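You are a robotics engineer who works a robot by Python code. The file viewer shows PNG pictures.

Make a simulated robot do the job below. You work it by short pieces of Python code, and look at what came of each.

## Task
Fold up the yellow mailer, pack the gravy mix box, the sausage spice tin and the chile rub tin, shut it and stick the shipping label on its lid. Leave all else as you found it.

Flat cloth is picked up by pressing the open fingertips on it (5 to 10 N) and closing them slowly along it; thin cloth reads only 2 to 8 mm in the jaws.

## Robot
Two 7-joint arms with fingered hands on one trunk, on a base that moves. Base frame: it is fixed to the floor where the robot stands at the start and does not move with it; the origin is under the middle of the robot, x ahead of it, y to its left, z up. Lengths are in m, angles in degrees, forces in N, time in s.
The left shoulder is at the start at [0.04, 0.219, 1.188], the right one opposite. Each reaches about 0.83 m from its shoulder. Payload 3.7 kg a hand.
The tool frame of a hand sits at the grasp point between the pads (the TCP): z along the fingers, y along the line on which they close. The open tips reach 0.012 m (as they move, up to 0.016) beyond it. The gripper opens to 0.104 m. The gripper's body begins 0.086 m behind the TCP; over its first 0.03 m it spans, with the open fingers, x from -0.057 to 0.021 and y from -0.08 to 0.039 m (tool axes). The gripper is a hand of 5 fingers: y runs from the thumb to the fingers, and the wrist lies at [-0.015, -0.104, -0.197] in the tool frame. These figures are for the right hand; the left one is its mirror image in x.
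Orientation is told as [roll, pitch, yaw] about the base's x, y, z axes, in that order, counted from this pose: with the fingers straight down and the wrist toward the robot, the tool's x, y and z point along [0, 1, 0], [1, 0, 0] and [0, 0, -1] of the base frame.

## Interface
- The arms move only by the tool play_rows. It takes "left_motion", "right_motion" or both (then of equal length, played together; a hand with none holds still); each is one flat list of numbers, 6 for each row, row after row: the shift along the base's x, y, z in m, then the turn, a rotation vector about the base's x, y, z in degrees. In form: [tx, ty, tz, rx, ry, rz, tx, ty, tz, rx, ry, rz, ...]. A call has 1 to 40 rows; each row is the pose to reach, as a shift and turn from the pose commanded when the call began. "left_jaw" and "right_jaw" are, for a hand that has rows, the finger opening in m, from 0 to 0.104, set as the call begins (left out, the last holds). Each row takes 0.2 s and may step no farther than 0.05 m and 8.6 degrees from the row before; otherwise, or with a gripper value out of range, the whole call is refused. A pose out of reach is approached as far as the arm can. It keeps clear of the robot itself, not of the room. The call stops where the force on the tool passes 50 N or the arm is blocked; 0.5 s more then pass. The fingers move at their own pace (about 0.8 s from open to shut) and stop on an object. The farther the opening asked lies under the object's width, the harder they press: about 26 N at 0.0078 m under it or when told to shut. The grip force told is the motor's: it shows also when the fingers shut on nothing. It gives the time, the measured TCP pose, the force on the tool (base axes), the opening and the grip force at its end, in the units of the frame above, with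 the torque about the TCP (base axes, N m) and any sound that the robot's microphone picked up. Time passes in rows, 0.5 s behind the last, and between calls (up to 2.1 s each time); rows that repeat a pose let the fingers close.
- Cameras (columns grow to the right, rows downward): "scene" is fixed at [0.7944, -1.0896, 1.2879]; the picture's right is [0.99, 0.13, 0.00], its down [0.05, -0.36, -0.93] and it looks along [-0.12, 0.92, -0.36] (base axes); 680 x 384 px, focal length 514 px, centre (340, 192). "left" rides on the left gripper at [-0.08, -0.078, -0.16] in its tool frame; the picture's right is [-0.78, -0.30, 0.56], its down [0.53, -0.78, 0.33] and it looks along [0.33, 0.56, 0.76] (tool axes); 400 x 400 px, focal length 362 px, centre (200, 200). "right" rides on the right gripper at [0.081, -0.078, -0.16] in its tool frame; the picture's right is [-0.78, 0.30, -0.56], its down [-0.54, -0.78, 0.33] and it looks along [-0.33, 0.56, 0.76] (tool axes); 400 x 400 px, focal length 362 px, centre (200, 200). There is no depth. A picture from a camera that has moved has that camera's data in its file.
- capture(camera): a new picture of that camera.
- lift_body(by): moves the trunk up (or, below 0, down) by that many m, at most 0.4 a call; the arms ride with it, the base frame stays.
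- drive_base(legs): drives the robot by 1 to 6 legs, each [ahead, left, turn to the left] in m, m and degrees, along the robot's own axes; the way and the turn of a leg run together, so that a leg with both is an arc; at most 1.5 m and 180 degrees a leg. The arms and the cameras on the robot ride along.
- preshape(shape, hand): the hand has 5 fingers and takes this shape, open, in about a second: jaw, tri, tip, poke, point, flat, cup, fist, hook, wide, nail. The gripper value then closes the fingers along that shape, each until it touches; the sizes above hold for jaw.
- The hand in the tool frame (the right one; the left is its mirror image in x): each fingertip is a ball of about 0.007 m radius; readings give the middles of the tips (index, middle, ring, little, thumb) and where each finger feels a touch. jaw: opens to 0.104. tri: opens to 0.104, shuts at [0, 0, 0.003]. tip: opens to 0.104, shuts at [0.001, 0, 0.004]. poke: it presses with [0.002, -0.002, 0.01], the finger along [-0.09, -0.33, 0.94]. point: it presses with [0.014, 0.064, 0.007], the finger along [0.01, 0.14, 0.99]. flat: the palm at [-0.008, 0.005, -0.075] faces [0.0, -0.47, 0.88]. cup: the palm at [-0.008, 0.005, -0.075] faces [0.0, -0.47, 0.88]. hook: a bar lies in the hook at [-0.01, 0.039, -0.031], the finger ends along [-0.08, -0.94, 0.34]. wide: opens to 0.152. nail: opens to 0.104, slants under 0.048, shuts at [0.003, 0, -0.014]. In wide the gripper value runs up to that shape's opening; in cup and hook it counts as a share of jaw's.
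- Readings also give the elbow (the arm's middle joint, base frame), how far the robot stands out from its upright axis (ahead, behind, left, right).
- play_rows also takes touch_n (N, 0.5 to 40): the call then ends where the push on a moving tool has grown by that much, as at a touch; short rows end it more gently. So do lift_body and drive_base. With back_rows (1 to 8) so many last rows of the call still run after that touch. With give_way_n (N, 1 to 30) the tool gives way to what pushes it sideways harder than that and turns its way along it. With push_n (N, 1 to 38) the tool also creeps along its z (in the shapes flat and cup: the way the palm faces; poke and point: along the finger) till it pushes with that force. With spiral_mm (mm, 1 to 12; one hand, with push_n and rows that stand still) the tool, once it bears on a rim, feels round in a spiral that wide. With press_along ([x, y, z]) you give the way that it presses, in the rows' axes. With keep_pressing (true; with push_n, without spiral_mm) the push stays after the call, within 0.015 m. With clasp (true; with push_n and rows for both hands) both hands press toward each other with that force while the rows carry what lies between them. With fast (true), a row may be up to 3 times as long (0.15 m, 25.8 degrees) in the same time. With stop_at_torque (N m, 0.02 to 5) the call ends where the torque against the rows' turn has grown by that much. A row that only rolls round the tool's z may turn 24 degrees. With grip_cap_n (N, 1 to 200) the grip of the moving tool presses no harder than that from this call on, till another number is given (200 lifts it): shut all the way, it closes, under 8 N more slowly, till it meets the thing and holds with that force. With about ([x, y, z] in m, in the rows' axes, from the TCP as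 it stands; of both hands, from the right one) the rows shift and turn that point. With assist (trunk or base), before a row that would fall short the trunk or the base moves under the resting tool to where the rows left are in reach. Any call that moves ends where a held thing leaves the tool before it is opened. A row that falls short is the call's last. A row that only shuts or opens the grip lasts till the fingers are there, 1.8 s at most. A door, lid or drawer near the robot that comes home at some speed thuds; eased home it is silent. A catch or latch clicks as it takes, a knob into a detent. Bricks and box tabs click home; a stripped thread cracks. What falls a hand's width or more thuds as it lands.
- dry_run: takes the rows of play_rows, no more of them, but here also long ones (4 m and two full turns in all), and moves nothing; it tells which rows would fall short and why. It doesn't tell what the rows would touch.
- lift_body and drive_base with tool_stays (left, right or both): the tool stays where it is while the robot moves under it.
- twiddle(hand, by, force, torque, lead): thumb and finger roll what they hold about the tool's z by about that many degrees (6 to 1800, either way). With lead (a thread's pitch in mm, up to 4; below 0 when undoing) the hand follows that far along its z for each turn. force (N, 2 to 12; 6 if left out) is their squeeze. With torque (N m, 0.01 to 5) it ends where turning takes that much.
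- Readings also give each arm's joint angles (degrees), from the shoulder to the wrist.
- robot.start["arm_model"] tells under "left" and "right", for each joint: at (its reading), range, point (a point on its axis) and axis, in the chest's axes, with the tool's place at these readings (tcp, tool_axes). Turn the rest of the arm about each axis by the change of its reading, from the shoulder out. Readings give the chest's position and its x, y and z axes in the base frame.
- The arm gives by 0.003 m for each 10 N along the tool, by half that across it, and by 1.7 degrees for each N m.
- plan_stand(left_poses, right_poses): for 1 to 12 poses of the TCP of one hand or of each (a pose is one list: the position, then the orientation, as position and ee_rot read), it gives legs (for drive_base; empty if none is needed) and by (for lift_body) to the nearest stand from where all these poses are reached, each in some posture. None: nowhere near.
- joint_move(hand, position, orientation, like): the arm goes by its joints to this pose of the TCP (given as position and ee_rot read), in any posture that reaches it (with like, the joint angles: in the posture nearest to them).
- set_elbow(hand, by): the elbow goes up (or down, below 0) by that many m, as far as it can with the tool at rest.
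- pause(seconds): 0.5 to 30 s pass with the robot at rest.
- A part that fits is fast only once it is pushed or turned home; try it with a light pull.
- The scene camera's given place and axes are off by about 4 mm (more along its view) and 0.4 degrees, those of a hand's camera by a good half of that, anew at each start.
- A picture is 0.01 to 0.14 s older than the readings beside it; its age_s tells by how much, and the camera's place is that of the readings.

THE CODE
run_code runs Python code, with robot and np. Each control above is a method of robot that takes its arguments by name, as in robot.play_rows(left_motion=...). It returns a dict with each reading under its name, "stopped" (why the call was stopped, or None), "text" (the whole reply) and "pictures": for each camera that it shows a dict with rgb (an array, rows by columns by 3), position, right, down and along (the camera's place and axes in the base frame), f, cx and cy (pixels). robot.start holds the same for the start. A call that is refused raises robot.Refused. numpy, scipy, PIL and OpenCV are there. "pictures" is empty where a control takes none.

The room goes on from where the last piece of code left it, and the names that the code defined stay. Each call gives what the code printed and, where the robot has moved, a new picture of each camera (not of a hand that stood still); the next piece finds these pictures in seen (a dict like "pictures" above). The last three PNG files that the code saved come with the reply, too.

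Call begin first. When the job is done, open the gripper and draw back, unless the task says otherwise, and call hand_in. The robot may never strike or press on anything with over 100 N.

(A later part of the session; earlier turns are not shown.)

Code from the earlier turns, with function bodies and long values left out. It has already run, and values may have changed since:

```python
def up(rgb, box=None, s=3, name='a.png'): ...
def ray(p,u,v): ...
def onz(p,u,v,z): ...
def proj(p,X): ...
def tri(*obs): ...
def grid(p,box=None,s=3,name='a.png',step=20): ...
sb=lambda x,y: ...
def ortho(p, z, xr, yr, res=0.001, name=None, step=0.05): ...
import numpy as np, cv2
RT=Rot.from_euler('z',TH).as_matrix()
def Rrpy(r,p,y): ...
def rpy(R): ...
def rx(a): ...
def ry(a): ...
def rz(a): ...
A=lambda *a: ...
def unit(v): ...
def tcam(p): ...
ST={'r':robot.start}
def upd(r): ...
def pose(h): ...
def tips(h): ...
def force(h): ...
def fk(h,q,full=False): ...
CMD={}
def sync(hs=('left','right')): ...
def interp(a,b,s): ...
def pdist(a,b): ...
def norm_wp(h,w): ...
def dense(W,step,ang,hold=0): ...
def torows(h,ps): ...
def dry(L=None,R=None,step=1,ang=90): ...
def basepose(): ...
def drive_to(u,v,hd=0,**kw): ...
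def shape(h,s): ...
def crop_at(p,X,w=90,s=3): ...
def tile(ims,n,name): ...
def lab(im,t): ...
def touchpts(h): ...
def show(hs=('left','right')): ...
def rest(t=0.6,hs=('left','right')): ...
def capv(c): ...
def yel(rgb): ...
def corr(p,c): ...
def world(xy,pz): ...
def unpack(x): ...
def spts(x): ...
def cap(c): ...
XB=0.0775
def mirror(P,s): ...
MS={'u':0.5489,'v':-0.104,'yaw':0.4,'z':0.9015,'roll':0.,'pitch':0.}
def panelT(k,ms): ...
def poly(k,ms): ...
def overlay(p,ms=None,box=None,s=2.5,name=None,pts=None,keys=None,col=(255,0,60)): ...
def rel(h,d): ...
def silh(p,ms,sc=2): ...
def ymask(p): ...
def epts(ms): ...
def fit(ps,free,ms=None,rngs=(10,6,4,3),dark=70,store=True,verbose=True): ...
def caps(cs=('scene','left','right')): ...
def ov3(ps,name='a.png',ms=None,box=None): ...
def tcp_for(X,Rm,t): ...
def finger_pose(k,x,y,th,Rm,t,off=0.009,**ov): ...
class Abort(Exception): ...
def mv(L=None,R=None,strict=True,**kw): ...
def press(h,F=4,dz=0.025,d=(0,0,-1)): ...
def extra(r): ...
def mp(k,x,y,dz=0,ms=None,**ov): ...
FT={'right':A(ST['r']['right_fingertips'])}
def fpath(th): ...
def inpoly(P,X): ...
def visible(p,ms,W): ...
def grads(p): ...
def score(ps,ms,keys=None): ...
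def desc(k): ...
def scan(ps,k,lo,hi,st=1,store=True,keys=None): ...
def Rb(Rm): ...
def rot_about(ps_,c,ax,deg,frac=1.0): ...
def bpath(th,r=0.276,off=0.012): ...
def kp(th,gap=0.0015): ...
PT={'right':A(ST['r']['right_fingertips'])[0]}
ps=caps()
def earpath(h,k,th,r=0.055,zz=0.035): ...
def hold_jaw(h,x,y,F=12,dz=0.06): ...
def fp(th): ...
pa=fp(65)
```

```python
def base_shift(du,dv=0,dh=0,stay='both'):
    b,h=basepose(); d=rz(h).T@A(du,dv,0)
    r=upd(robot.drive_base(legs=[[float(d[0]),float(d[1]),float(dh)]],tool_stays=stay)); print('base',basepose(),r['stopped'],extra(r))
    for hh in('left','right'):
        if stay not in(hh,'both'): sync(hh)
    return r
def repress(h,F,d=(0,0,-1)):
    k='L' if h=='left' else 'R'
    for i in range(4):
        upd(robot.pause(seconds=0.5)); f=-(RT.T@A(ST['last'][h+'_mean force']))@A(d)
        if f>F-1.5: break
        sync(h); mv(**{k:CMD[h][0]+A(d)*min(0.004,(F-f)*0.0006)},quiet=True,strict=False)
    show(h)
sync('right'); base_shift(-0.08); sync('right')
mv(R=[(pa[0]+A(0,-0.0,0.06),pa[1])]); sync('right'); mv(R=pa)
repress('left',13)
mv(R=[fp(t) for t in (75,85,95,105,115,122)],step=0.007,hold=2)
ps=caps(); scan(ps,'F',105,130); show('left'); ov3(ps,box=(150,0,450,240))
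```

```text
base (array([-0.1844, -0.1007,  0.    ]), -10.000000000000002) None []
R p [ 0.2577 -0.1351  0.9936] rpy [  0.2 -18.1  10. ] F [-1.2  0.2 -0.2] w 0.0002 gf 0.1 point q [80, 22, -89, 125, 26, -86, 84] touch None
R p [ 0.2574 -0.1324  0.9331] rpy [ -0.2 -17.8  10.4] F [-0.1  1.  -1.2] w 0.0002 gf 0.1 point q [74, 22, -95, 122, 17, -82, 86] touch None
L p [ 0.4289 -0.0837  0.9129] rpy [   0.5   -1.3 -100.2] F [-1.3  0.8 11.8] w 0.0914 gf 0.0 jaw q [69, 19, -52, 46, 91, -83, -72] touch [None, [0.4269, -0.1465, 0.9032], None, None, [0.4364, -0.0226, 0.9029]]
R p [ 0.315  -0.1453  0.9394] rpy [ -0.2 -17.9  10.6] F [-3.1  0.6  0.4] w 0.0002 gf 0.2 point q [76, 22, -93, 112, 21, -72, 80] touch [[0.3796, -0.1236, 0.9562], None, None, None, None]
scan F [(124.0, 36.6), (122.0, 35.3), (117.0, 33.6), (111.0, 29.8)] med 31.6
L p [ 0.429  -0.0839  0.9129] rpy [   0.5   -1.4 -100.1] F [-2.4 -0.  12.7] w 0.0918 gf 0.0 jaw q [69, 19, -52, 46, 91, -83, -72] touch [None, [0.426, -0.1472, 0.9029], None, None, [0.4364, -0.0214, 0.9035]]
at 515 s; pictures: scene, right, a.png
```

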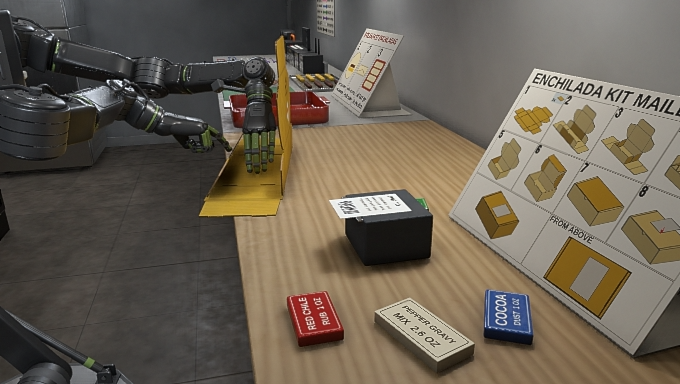

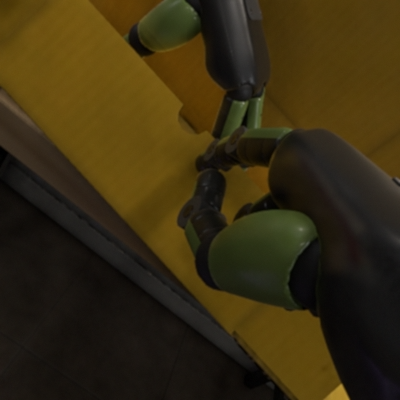

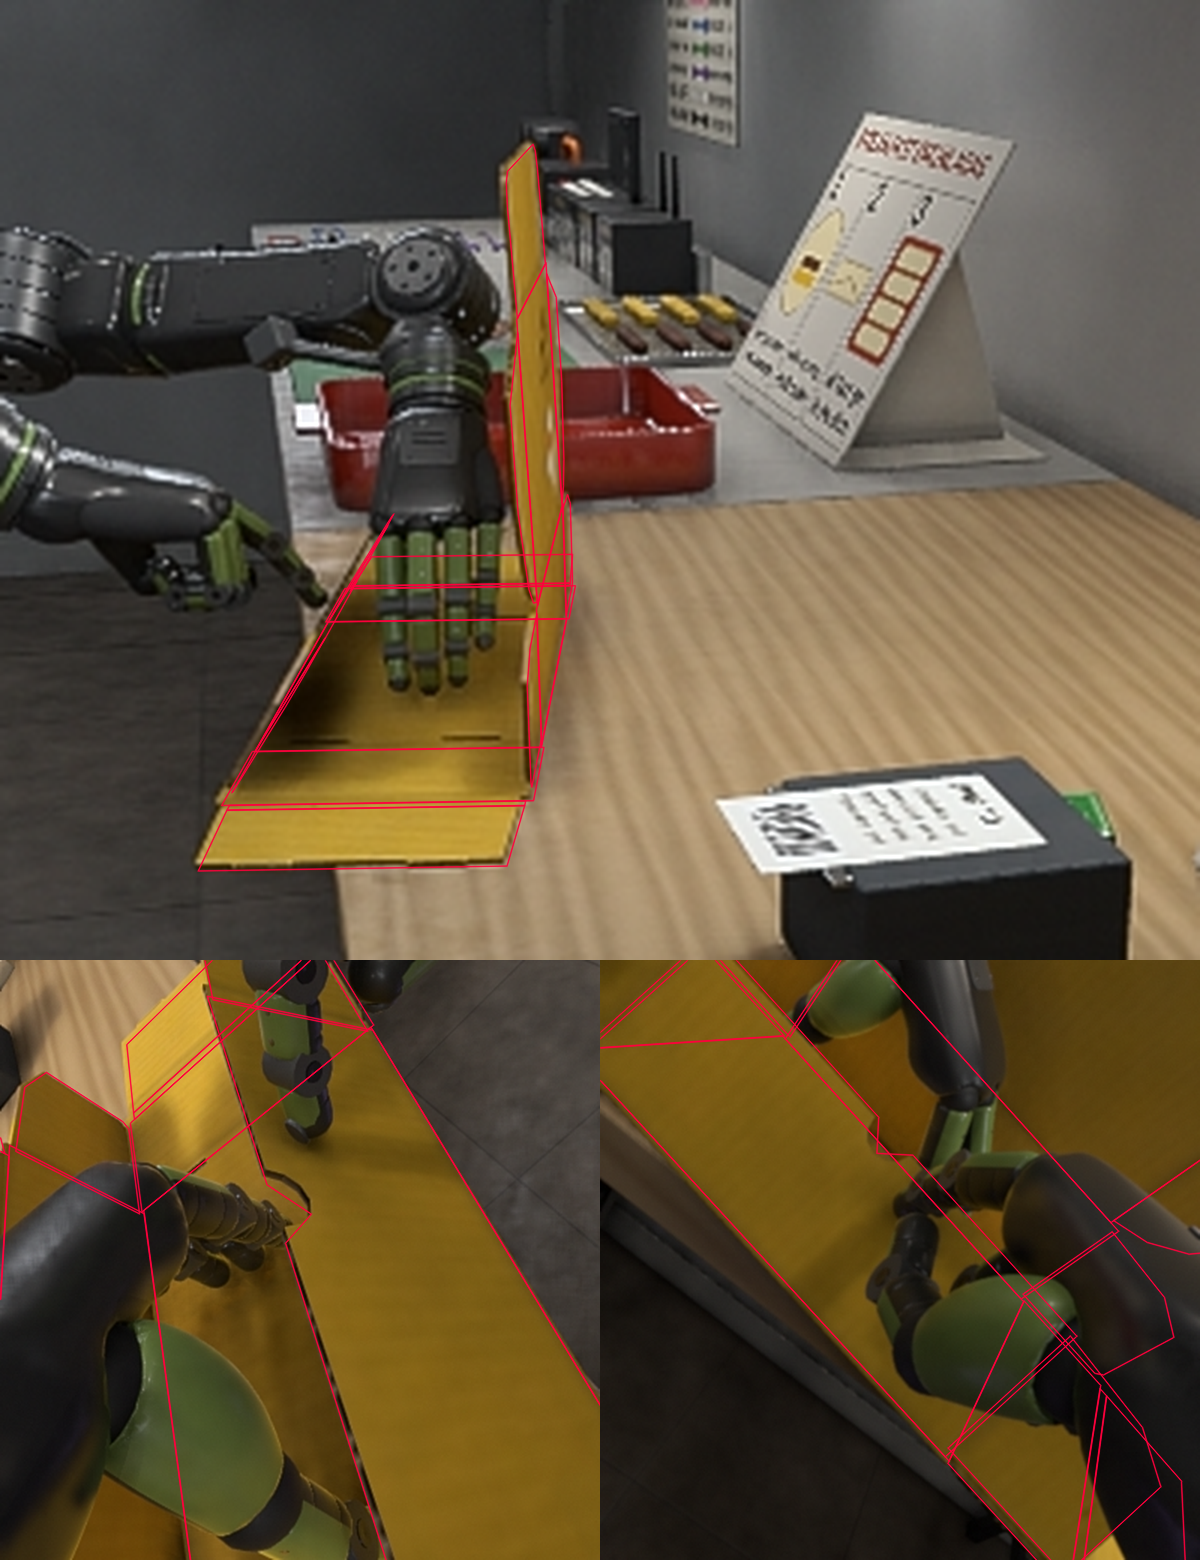

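```python
mv(R=[fp(t) for t in (112,100,88,72)],step=0.01,quiet=True)
ps=caps(); scan(ps,'F',82,98,0.5); MS['F']=90
def earpath(h,k,th,r=0.055,zz=0.032):
    s=1 if k[-1]=='L' else -1; front=k[1]=='F'
    X=mp(k,(-1 if front else 1)*(XB+zz),s*(0.115+r),-0.009,**{k:th})
    yaw=np.interp(th,[0,125],[42,90]) if front else np.interp(th,[0,30,125],[88,85,52])
    Rm=Rb(Rrpy(0,-18 if front else -20,-s*yaw)); return (tcp_for(X,Rm,PT[h]),Rm)
pa=earpath('right','eFR',-22)
dry(R=[pa]+[earpath('right','eFR',t) for t in(0,30,60,90,127)])
mv(R=[pa]); sync('right')
mv(R=[earpath('right','eFR',t) for t in np.linspace(-10,60,8)],step=0.008,hold=2); show('left')
ps=caps(); scan(ps,'eFR',40,70); a1=overlay(ps[1],s=1.5)
mv(R=[earpath('right','eFR',t) for t in np.linspace(70,122,6)],step=0.008,hold=2); show('left')
ps=caps(); scan(ps,'eFR',100,135); ov3(ps,box=(150,60,450,240))
```

```text
scan F [(95.5, 34.7), (93.5, 34.2), (89.5, 33.6), (87.0, 32.4)] med 32.4
every row is in reach
right fingertips at the last pose, as now bent (base frame): [[0.424, -0.035, 0.934], [0.46, -0.113, 0.967], [0.476, -0.115, 0.971], [0.488, -0.114, 0.975], [0.426, -0.073, 0.95]]
R p [ 0.2485 -0.2851  0.9133] rpy [ -0.2 -18.4  30.4] F [ 0.1 -0.3  0.1] w 0.096 gf 0.1 point q [79, 58, -103, 124, 25, -32, 59] touch None
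R p [ 0.3384 -0.296   0.9154] rpy [  0.2 -17.8  52.9] F [-0.4 -1.   0.3] w 0.0 gf 0.0 point q [110, 32, -146, 90, 38, 20, 61] touch [[0.3704, -0.2357, 0.9316], None, None, None, None]
L p [ 0.4321 -0.0852  0.9133] rpy [  0.6  -1.4 -99.9] F [-0.2  0.1 12.2] w 0.0916 gf 0.2 jaw q [69, 19, -52, 46, 91, -83, -72] touch [None, [0.429, -0.148, 0.9043], None, None, [0.4384, -0.0231, 0.9031]]
scan eFR [(66.0, 9.1), (55.0, 8.3), (60.0, 8.1), (50.0, 7.1)] med 7.8
R p [ 0.3827 -0.2471  0.9158] rpy [  0.2 -17.7  77.1] F [ 0.6 -0.6  0.1] w 0.0961 gf 0.1 point q [97, 18, -135, 56, 10, 51, 78] touch [[0.3791, -0.1793, 0.9312], None, None, None, None]
L p [ 0.4315 -0.0849  0.9132] rpy [   0.7   -1.8 -100.2] F [-0.2  0.  12. ] w 0.0922 gf 0.2 jaw q [69, 19, -52, 46, 91, -83, -72] touch [None, [0.4282, -0.1463, 0.9033], None, None, [0.438, -0.0221, 0.9032]]
scan eFR [(126.0, 10.5), (132.0, 10.3), (119.0, 9.3), (107.0, 9.0)] med 9.2
at 531 s; pictures: scene, right, a.png
```

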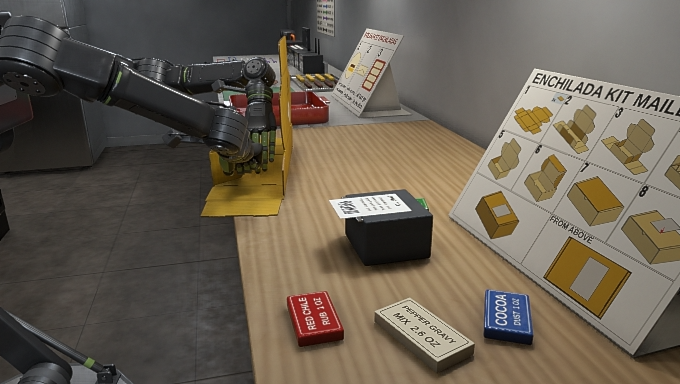

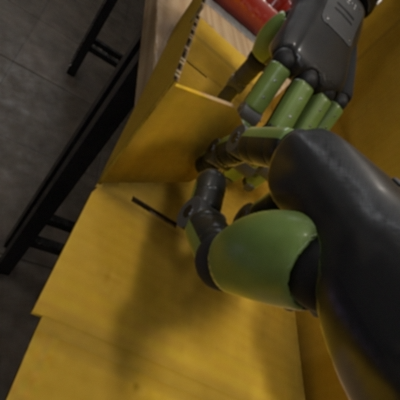

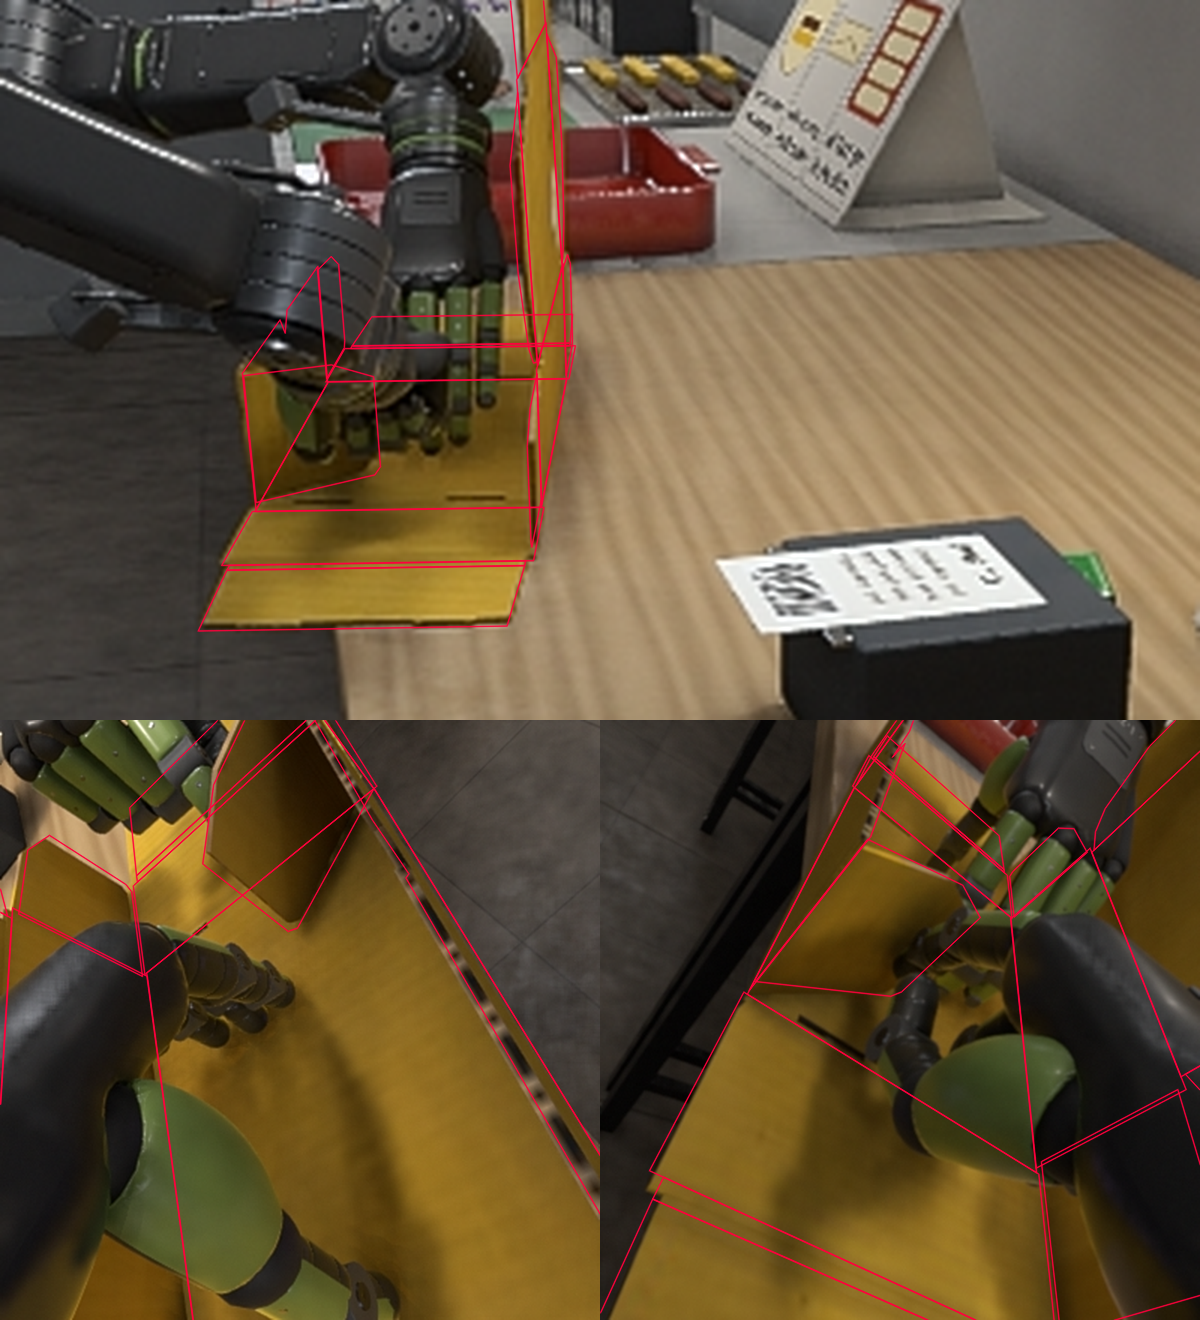

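```python
pe=CMD['right']; out=rz(MS['yaw'])@A(0,-1,0)
mv(R=[earpath('right','eFR',112),pe[0]+out*0.03,pe[0]+out*0.07+A(0,0,0.02)],step=0.008,hold=2)
ps=caps(); MS['eFR']=92; fit(ps,['u','v','yaw'],dark=60,rngs=(4,3)); scan(ps[1:],'eFR',75,105); scan(ps[1:],'F',82,98,0.5,store=False); ov3(ps,box=(150,60,450,240))
```

```text
R p [ 0.3673 -0.3177  0.9362] rpy [  0.1 -17.6  73.5] F [0.2 0.1 0.2] w 0.0961 gf 0.2 point q [97, 31, -126, 61, -4, 52, 84] touch None
fit {'u': 0.4289, 'v': -0.102, 'yaw': -11.1} n [266, 33, 72] med 0.64
scan eFR [(91.0, 7.7), (89.0, 7.6), (87.0, 7.4), (78.0, 6.3)] med 6.3
scan F [(88.5, 25.9), (89.5, 25.8), (87.5, 25.5), (96.5, 18.9)] med 19.4
at 536 s; pictures: scene, right, a.png
```

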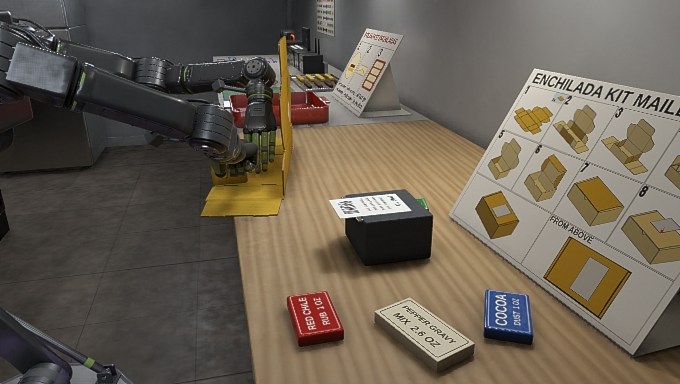

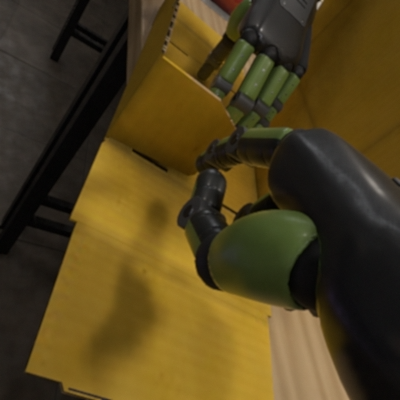

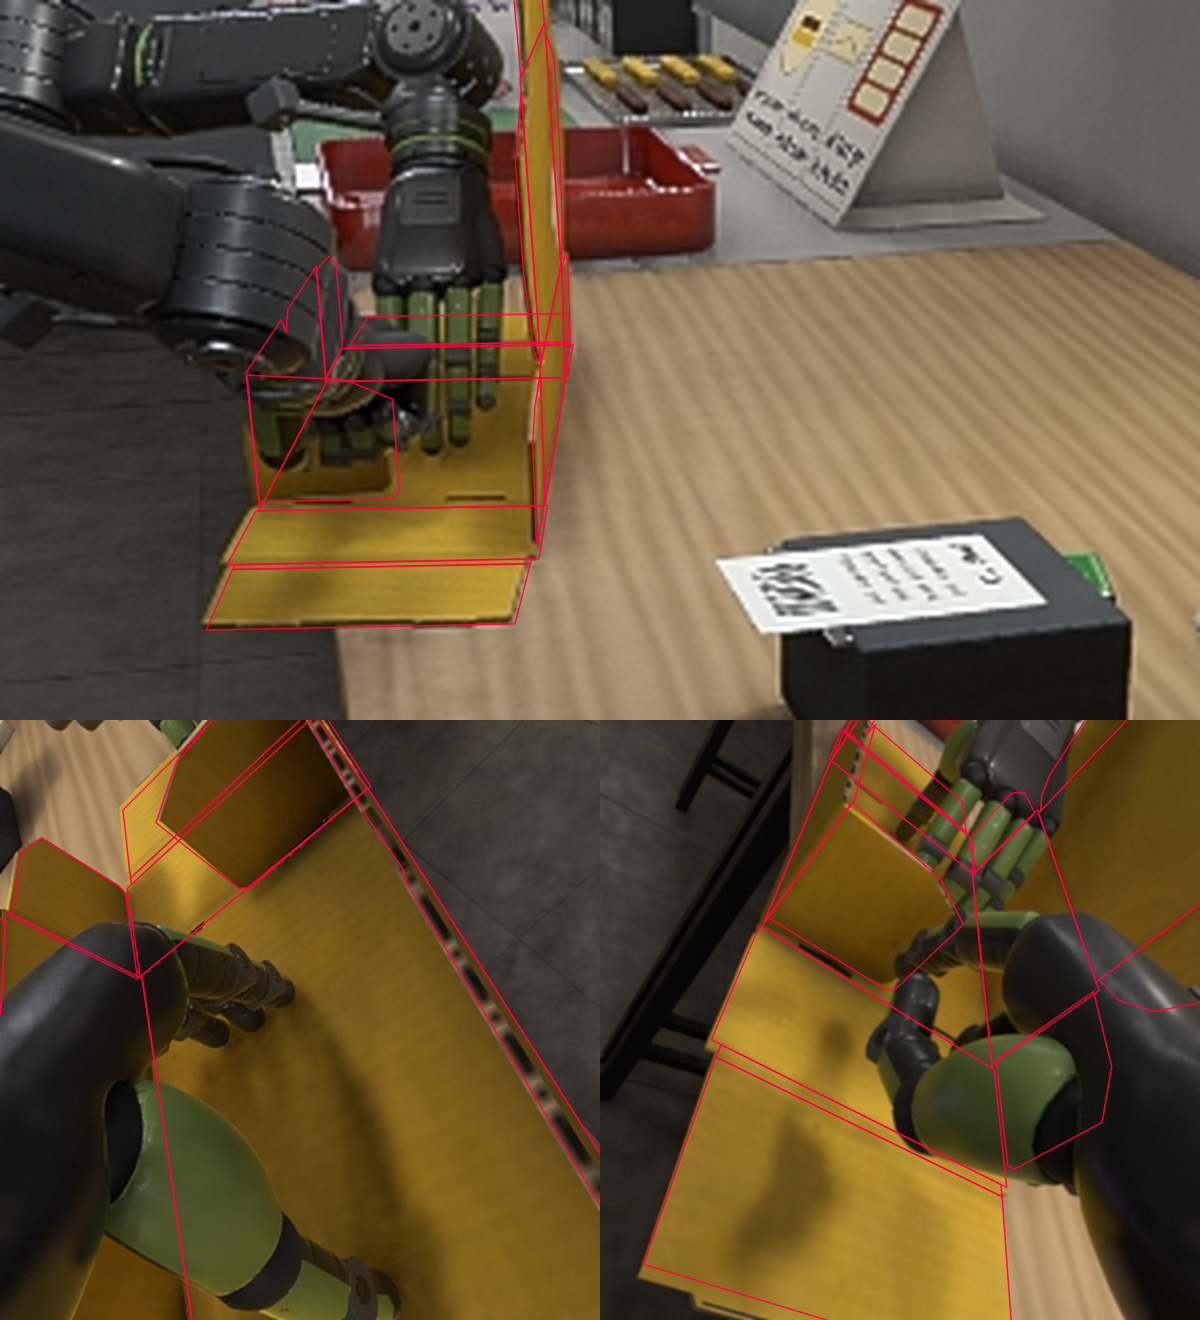

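```python
MS['F']=89; MS['eFR']=90.5
sync('right'); mv(R=(rel('right',(-0.03,-0.05,0.06)),Rb(Rrpy(0,-15,88))))
base_shift(0.15,0,4,stay='left')
r=upd(robot.set_elbow(hand='right',by=-0.12)); sync('right'); show('right'); print(ST['r']['right_elbow'])
repress('left',13)
pa=earpath('right','eBR',-20); out=rz(MS['yaw'])@A(0,-1,0)
dry(R=[(pa[0]+out*0.06+A(0,0,0.02),pa[1]),pa]+[earpath('right','eBR',t) for t in(0,30,60,90,125)])
```

```text
R p [ 0.3375 -0.3671  0.9944] rpy [ -0.1 -15.1  76.8] F [-0.2 -0.2  0.3] w 0.0961 gf 0.0 point q [105, 39, -126, 66, -12, 60, 89] touch None
base (array([-0.032 , -0.0929,  0.    ]), -6.100000000000001) None []
R p [ 0.5039 -0.3253  0.9938] rpy [ -0.  -15.1  80.6] F [-0.9  0.  -0.2] w 0.0961 gf 0.0 point q [74, 41, -66, 66, -58, 75, 111] touch None
[0.3824, -0.4266, 1.1322]
L p [ 0.4303 -0.0862  0.9132] rpy [   1.1   -1.8 -100.6] F [-0.9  2.  14.6] w 0.0936 gf 0.0 jaw q [54, 30, -53, 93, 86, -78, -46] touch [None, [0.4257, -0.1484, 0.9046], None, None, [0.4384, -0.0222, 0.9033]]
every row is in reach
right fingertips at the last pose, as now bent (base frame): [[0.48, -0.025, 0.936], [0.46, -0.111, 0.966], [0.472, -0.123, 0.97], [0.482, -0.13, 0.974], [0.458, -0.058, 0.95]]
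at 548 s; pictures: scene, right
```

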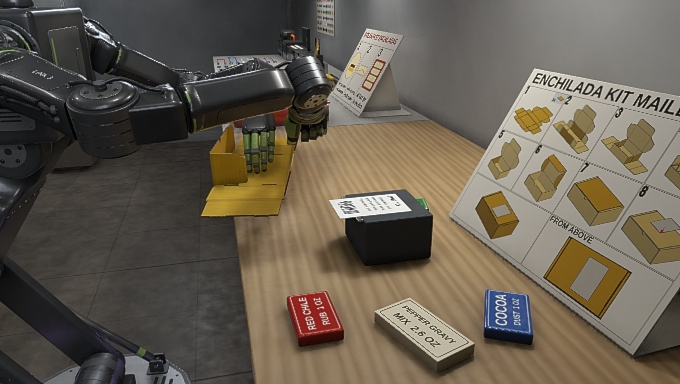

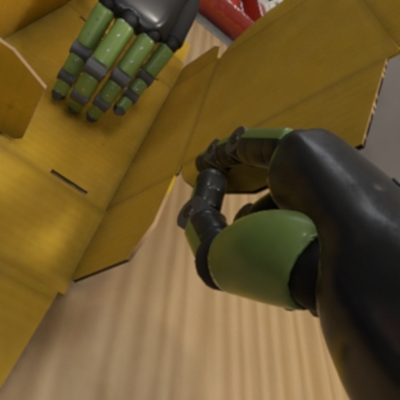

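```python
print(tips('right'))
mv(R=[rel('right',(-0.05,-0.02,0)),rel('right',(-0.07,-0.08,0))],step=0.015,hold=2)
ps=caps(); MS['lid']=1; scan(ps,'B',60,95,0.5); scan(ps,'lid',-8,8,0.5); ov3(ps,box=(150,0,450,240))
```

```text
[[ 0.4988 -0.2621  1.0111]
 [ 0.5079 -0.3467  1.0482]
 [ 0.5224 -0.3536  1.0545]
 [ 0.5341 -0.3568  1.0576]
 [ 0.4889 -0.2988  1.0292]]
R p [ 0.4326 -0.4058  0.9955] rpy [ -0.1 -15.2  80.6] F [-0.  -0.3  0.5] w 0.0961 gf 0.0 point q [69, 58, -63, 77, -53, 78, 107] touch None
scan B [(75.0, 65.1), (76.5, 64.0), (81.0, 59.0), (86.0, 50.5)] med 49.3
scan lid [(1.0, 35.7), (2.5, 35.2), (4.0, 34.5), (6.5, 29.7)] med 29.6
at 553 s; pictures: scene, right, a.png
```

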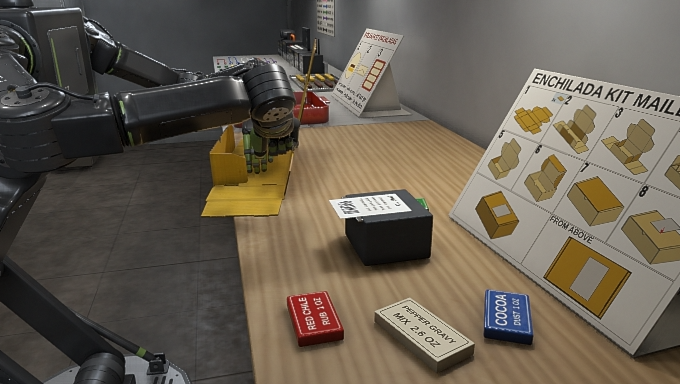

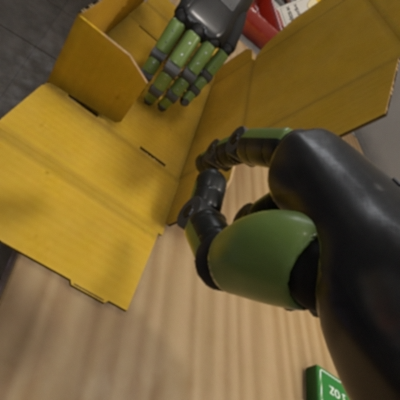

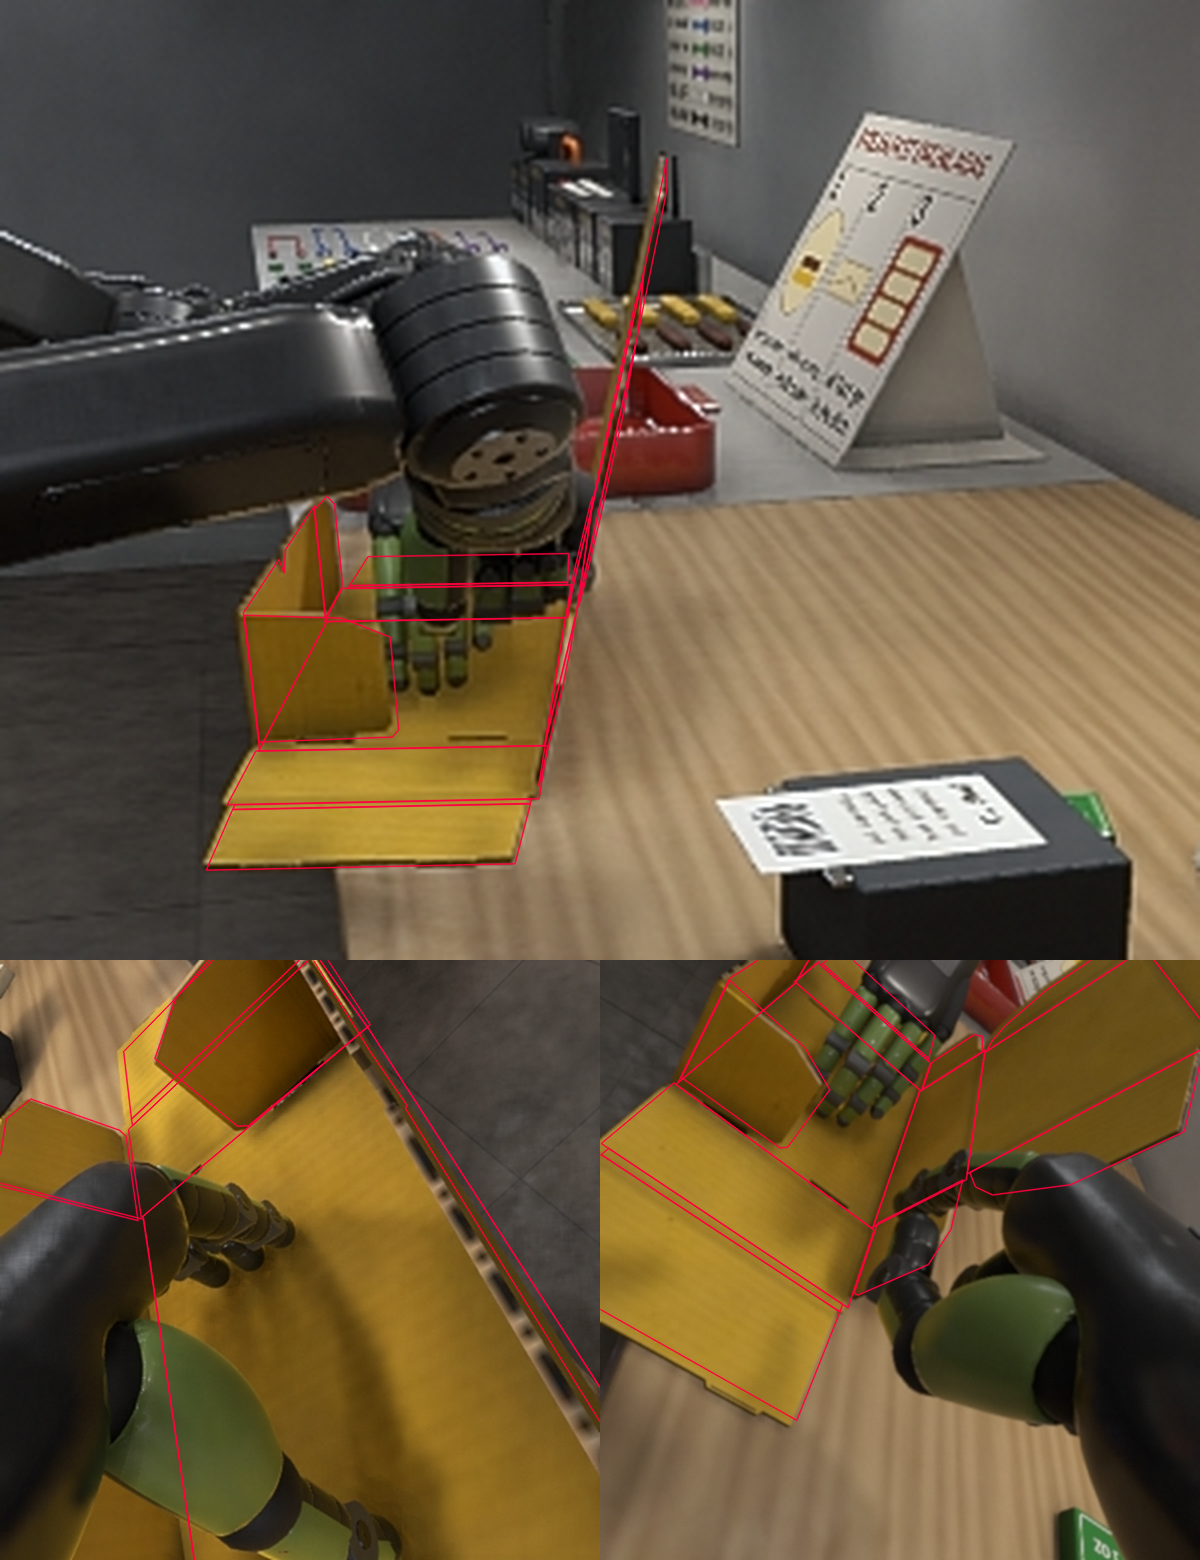

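```python
MS.update(B=75,lid=1,tuck=1)
sync()
mv(L=[rel('left',(0,0,0.03)),rel('left',(0.0,0.10,0.13)),(rel('left',(0.01,0.17,0.13)),Rb(Rrpy(0,-15,-88)))],R=[(A(0.40,-0.45,1.08),Rrpy(0,-15,50)),(A(0.48,-0.45,1.15),Rb(Rrpy(0,-15,10)))],step=0.025)
shape('left','flat'); shape('right','hook'); 
base_shift(-0.065,0,-4,stay='both'); sync()
ps=caps(); fit(ps,['u','v','yaw'],dark=60,rngs=(4,3))
RLf=Rb(Rrpy(0,-15,-88)); X=mp('base',-0.006,0.05,0.0085); pl=tcp_for(X,RLf,FT['left'][1])
mv(L=[(pl+A(0,0.02,0.06),RLf),pl+A(0,0,0.012)],step=0.015); press('left',9)
pa=bpath(59,r=0.284); out=rz(MS['yaw'])@A(0,-1,0)
dry(R=[(pa[0]+out*0.1,pa[1]),pa]+[bpath(t,r=0.278) for t in (70,90,112)])
```

```text
L p [0.44   0.0846 1.0352] rpy [ -0.2 -14.8 -98.9] F [-1.1 -0.7  0.4] w 0.0947 gf 0.2 jaw q [54, 52, -33, 90, 114, -92, -59] touch None
R p [ 0.4816 -0.4494  1.1488] rpy [ -0.1 -14.7  -1. ] F [-0.5  0.7 -0.6] w 0.0961 gf 0.0 point q [56, 13, 10, 108, -162, 115, 172] touch None
left flat []
right hook []
base (array([-0.0959, -0.0919,  0.    ]), -10.3) None []
fit {'u': 0.4296, 'v': -0.1039, 'yaw': -11.2} n [156, 73, 0] med 0.5
L p [0.4366 0.0434 0.876 ] rpy [ -0.3 -14.9 -99.3] F [-0.4  0.1 -0.3] w 0.0962 gf 0.1 flat q [44, 42, -36, 71, 104, -84, -78] touch None
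L p [0.4388 0.0416 0.8563] rpy [  0.3 -16.7 -99.3] F [-0.2 -0.7  8.4] w 0.0 gf 0.1 flat q [43, 40, -37, 67, 105, -82, -82] touch [[0.4139, -0.0411, 0.9017], [0.4332, -0.0559, 0.9022], [0.4573, -0.0494, 0.9026], None, None]
right hand would fall short: row 1, 2, 3, 4, 5 (row 1: joint 5, 7 at its end (1 is at the shoulder); short by 0.16 m and 11.0 degrees; another posture of the arm reaches the last pose; with assist the robot looks for a place from which the rows are in reach)
right fingertips at the last pose, as now bent (base frame): [[0.385, -0.02, 1.15], [0.396, -0.036, 1.146], [0.395, -0.056, 1.147], [0.386, -0.078, 1.156], [0.374, 0.019, 1.178]]
at 577 s; pictures: scene, right, left
```

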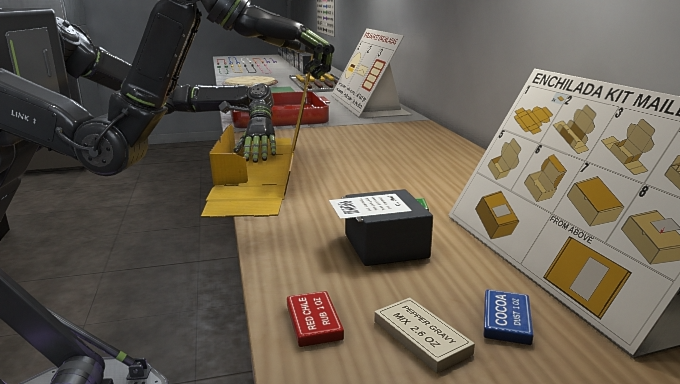

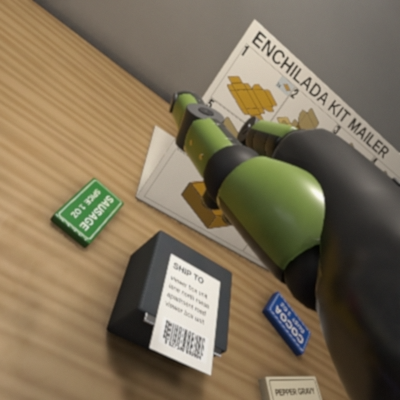

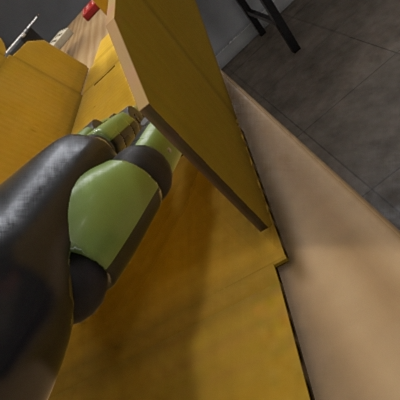

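```python
def jm(h,p,Rm,like):
    r=upd(robot.joint_move(hand=h,position=[float(x) for x in RT@A(p)],orientation=[float(x) for x in rpy(RT@Rm)],like=list(like))); sync(h); show(h); print(r['stopped'],extra(r)); return r
sync('right')
mv(R=(A(0.34,-0.60,1.17),Rrpy(0,-25,25)),strict=False)
jm('right',A(0.40,-0.60,1.17),Rrpy(0,-20,10),[60,65,-40,100,55,-75,25]); show('left')
```

```text
R p [ 0.3416 -0.6019  1.1705] rpy [ -0.  -25.1  25.2] F [-0.8 -0.7 -0.3] w 0.0398 gf 0.1 hook q [55, 41, 19, 83, -111, 104, 147] touch None
R p [ 0.4003 -0.6003  1.1709] rpy [  0.1 -20.4   9.9] F [-0.4 -0.4  0.8] w 0.0398 gf 0.0 hook q [84, 70, -56, 82, 93, -61, -10] touch None
None []
L p [0.4391 0.0408 0.858 ] rpy [  0.4 -16.9 -99.4] F [ 0.1  2.  13.1] w 0.0958 gf 0.0 flat q [43, 40, -37, 67, 105, -82, -83] touch [[0.4133, -0.0405, 0.9035], [0.4335, -0.0555, 0.9029], [0.4575, -0.0494, 0.9041], None, None]
at 585 s; pictures: scene, right, left
```

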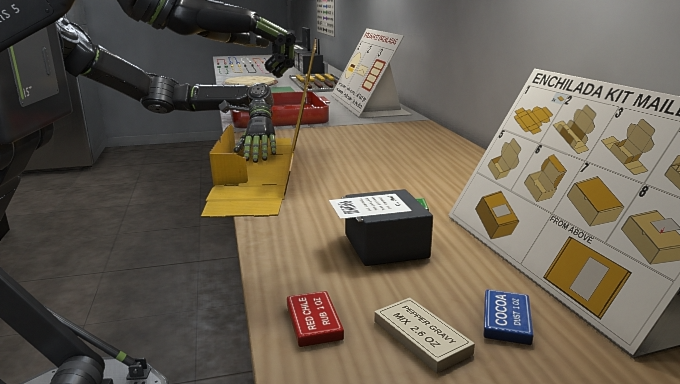

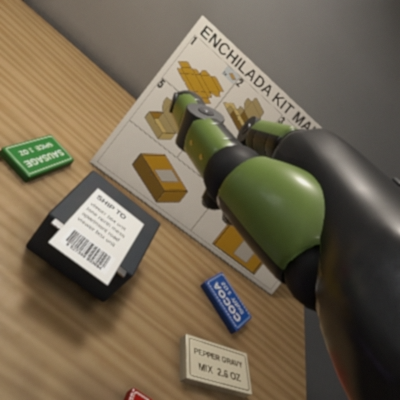

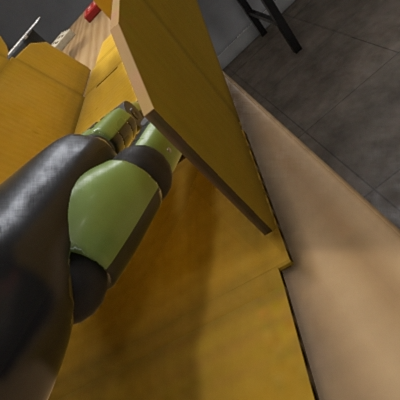

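```python
pa=bpath(62,r=0.283)
mv(R=[(pa[0]+A(-0.03,-0.15,0.08),pa[1]),(pa[0]+A(0,0,0.06),pa[1])]); sync('right'); mv(R=pa,step=0.012)
mv(R=[bpath(t,r=0.279) for t in np.linspace(66,111,10)],step=0.015,hold=3); show('left')
ps=caps(); MS.update(B=116,lid=6,tuck=4); fit(ps,['u','v','yaw','B','lid'],dark=0,rngs=(5,4,3))
mv(R=[bpath(t,r=0.279) for t in np.linspace(106,68,8)],step=0.015,hold=2); show('left')
ps=caps(); MS.update(B=85,lid=2,tuck=1); scan(ps,'B',75,95,0.5); scan(ps,'lid',-5,10,0.5); ov3(ps,box=(150,0,450,240))
```

```text
R p [ 0.5571 -0.204   1.207 ] rpy [ -0.2 -13.7 -11.1] F [ 0.5 -0.4 -0.6] w 0.0398 gf 0.1 hook q [103, 5, -75, 60, 52, -81, 54] touch None
R p [ 0.5589 -0.2039  1.1455] rpy [ -0.2 -13.7 -11.1] F [0.1 0.4 0.1] w 0.0398 gf 0.0 hook q [98, 8, -78, 66, 48, -78, 59] touch None
R p [ 0.3316 -0.1627  1.1232] rpy [ -0.1 -25.7  -2.9] F [ 0.4 -0.3  0.1] w 0.0398 gf 0.0 hook q [96, 21, -81, 131, 39, -104, 92] touch [[0.3505, -0.1556, 1.1486], None, None, None, None]
L p [0.44   0.0427 0.8576] rpy [  0.4 -16.9 -99.4] F [-0.  -0.8 10. ] w 0.0959 gf 0.1 flat q [43, 40, -37, 67, 105, -82, -83] touch [[0.4138, -0.0391, 0.9034], [0.4347, -0.0541, 0.9022], [0.4579, -0.0482, 0.9029], None, None]
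fit {'u': 0.4305, 'v': -0.1028, 'yaw': -11.3, 'B': 117.9, 'lid': 4.0} n [247, 87, 56] med 0.68
R p [ 0.5291 -0.198   1.1508] rpy [  0.  -16.2 -11.3] F [0.1 0.1 0.2] w 0.0399 gf 0.1 hook q [98, 11, -78, 77, 46, -82, 66] touch None
L p [0.4398 0.0421 0.8576] rpy [  0.4 -16.9 -99.5] F [-0.5 -1.7 10.2] w 0.0 gf 0.1 flat q [43, 40, -37, 67, 105, -82, -83] touch [None, [0.4345, -0.0543, 0.9042], [0.4578, -0.048, 0.9023], None, None]
scan B [(90.0, 53.1), (86.5, 41.8), (83.5, 41.3), (81.0, 41.3)] med 40.9
scan lid [(2.0, 30.3), (-5.0, 20.7), (-3.0, 19.7)] med 20.2
at 600 s; pictures: scene, right, left, a.png
```

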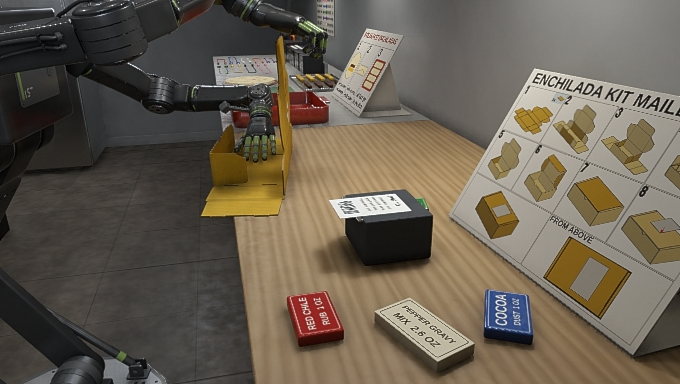

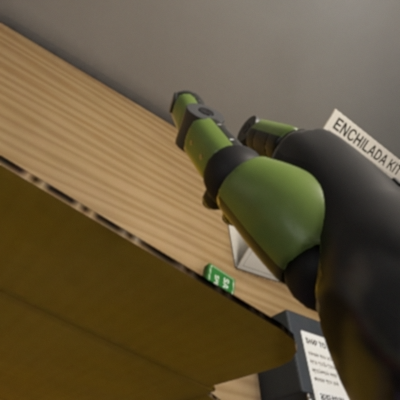

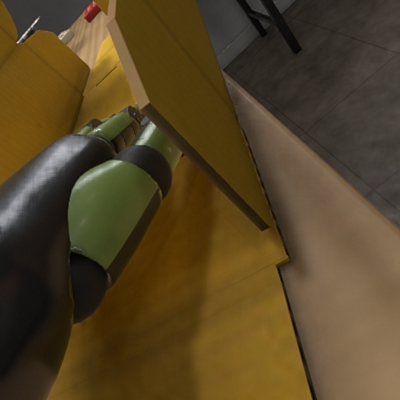

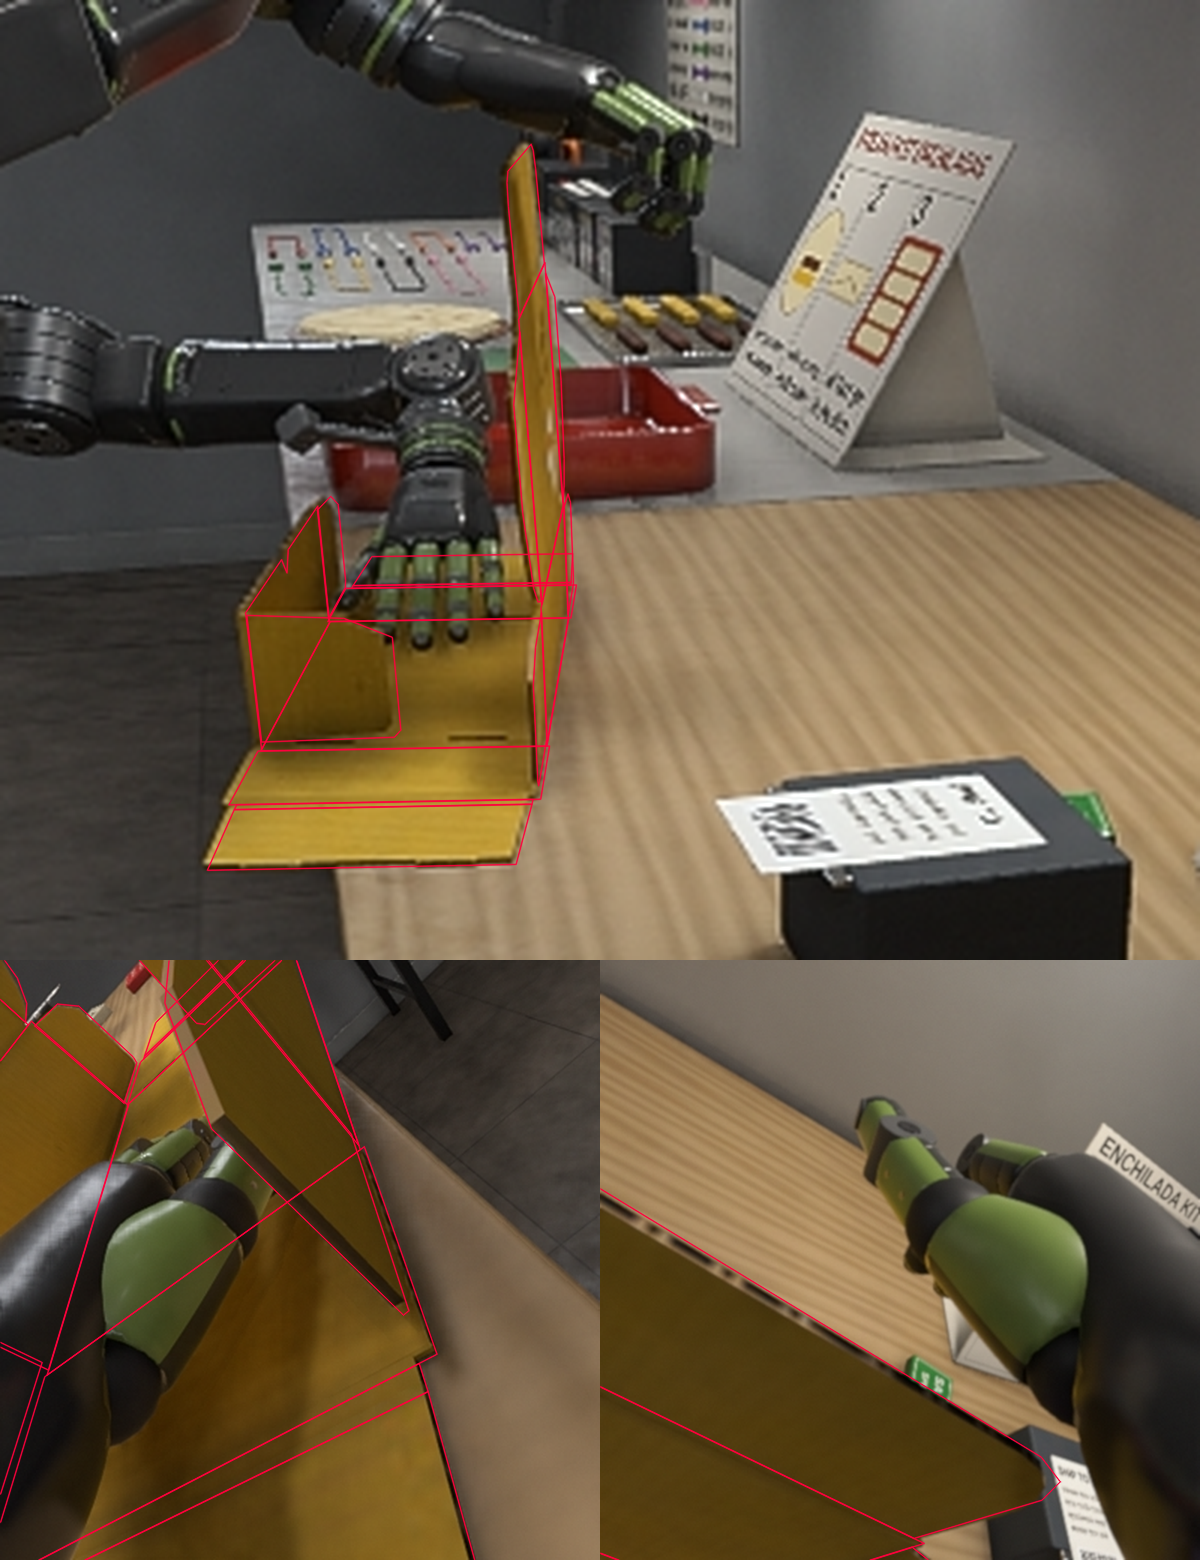

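```python
sync('right')
mv(R=[rel('right',(0,0,0.08)),rel('right',(-0.05,-0.24,0.08)),(A(0.45,-0.45,1.08),Rrpy(0,-15,45))])
shape('right','point')
base_shift(0.07,0,3,stay='both'); sync('right'); repress('left',10)
pa=earpath('right','eBR',-20); out=rz(MS['yaw'])@A(0,-1,0)
mv(R=[(pa[0]+out*0.07+A(0,0,0.07),pa[1]),(pa[0]+out*0.06+A(0,0,0.02),pa[1])]); sync('right')
dry(R=[pa]+[earpath('right','eBR',t) for t in(0,30,60,90,125)])
mv(R=pa,step=0.012); print(tips('right'))
ps=caps(); ov3(ps,box=(150,60,450,240))
```

```text
R p [ 0.4503 -0.4495  1.0786] rpy [ -0.  -15.2  45.1] F [ 0.2 -1.1  0.2] w 0.0399 gf 0.2 hook q [77, 50, -57, 72, 106, -67, -40] touch None
right point []
base (array([-0.0236, -0.0924,  0.    ]), -7.300000000000001) None []
L p [0.4404 0.0425 0.8542] rpy [  0.9 -18.5 -99.3] F [-0.5  2.8  7.8] w 0.0001 gf 0.1 flat q [33, 44, -35, 84, 106, -77, -78] touch [[0.4148, -0.0377, 0.903], [0.4356, -0.053, 0.9034], [0.4592, -0.0468, 0.9036], None, None]
R p [ 0.492  -0.4011  0.929 ] rpy [  0.2 -20.   76.8] F [0.8 0.5 0.1] w 0.0 gf 0.0 point q [62, 44, -56, 57, 123, -80, -83] touch None
every row is in reach
right fingertips at the last pose, as now bent (base frame): [[0.481, -0.027, 0.937], [0.461, -0.114, 0.966], [0.473, -0.125, 0.971], [0.483, -0.131, 0.975], [0.459, -0.059, 0.951]]
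R p [ 0.5001 -0.3445  0.9155] rpy [  0.2 -19.9  76.8] F [-0.2 -0.3  0.2] w 0.0 gf 0.0 point q [60, 40, -57, 62, 119, -73, -78] touch None
[[ 0.4998 -0.2838  0.9367]
 [ 0.5045 -0.3725  0.9664]
 [ 0.5184 -0.38    0.9712]
 [ 0.5292 -0.3845  0.9747]
 [ 0.4876 -0.3219  0.951 ]]
at 617 s; pictures: scene, right, a.png
```

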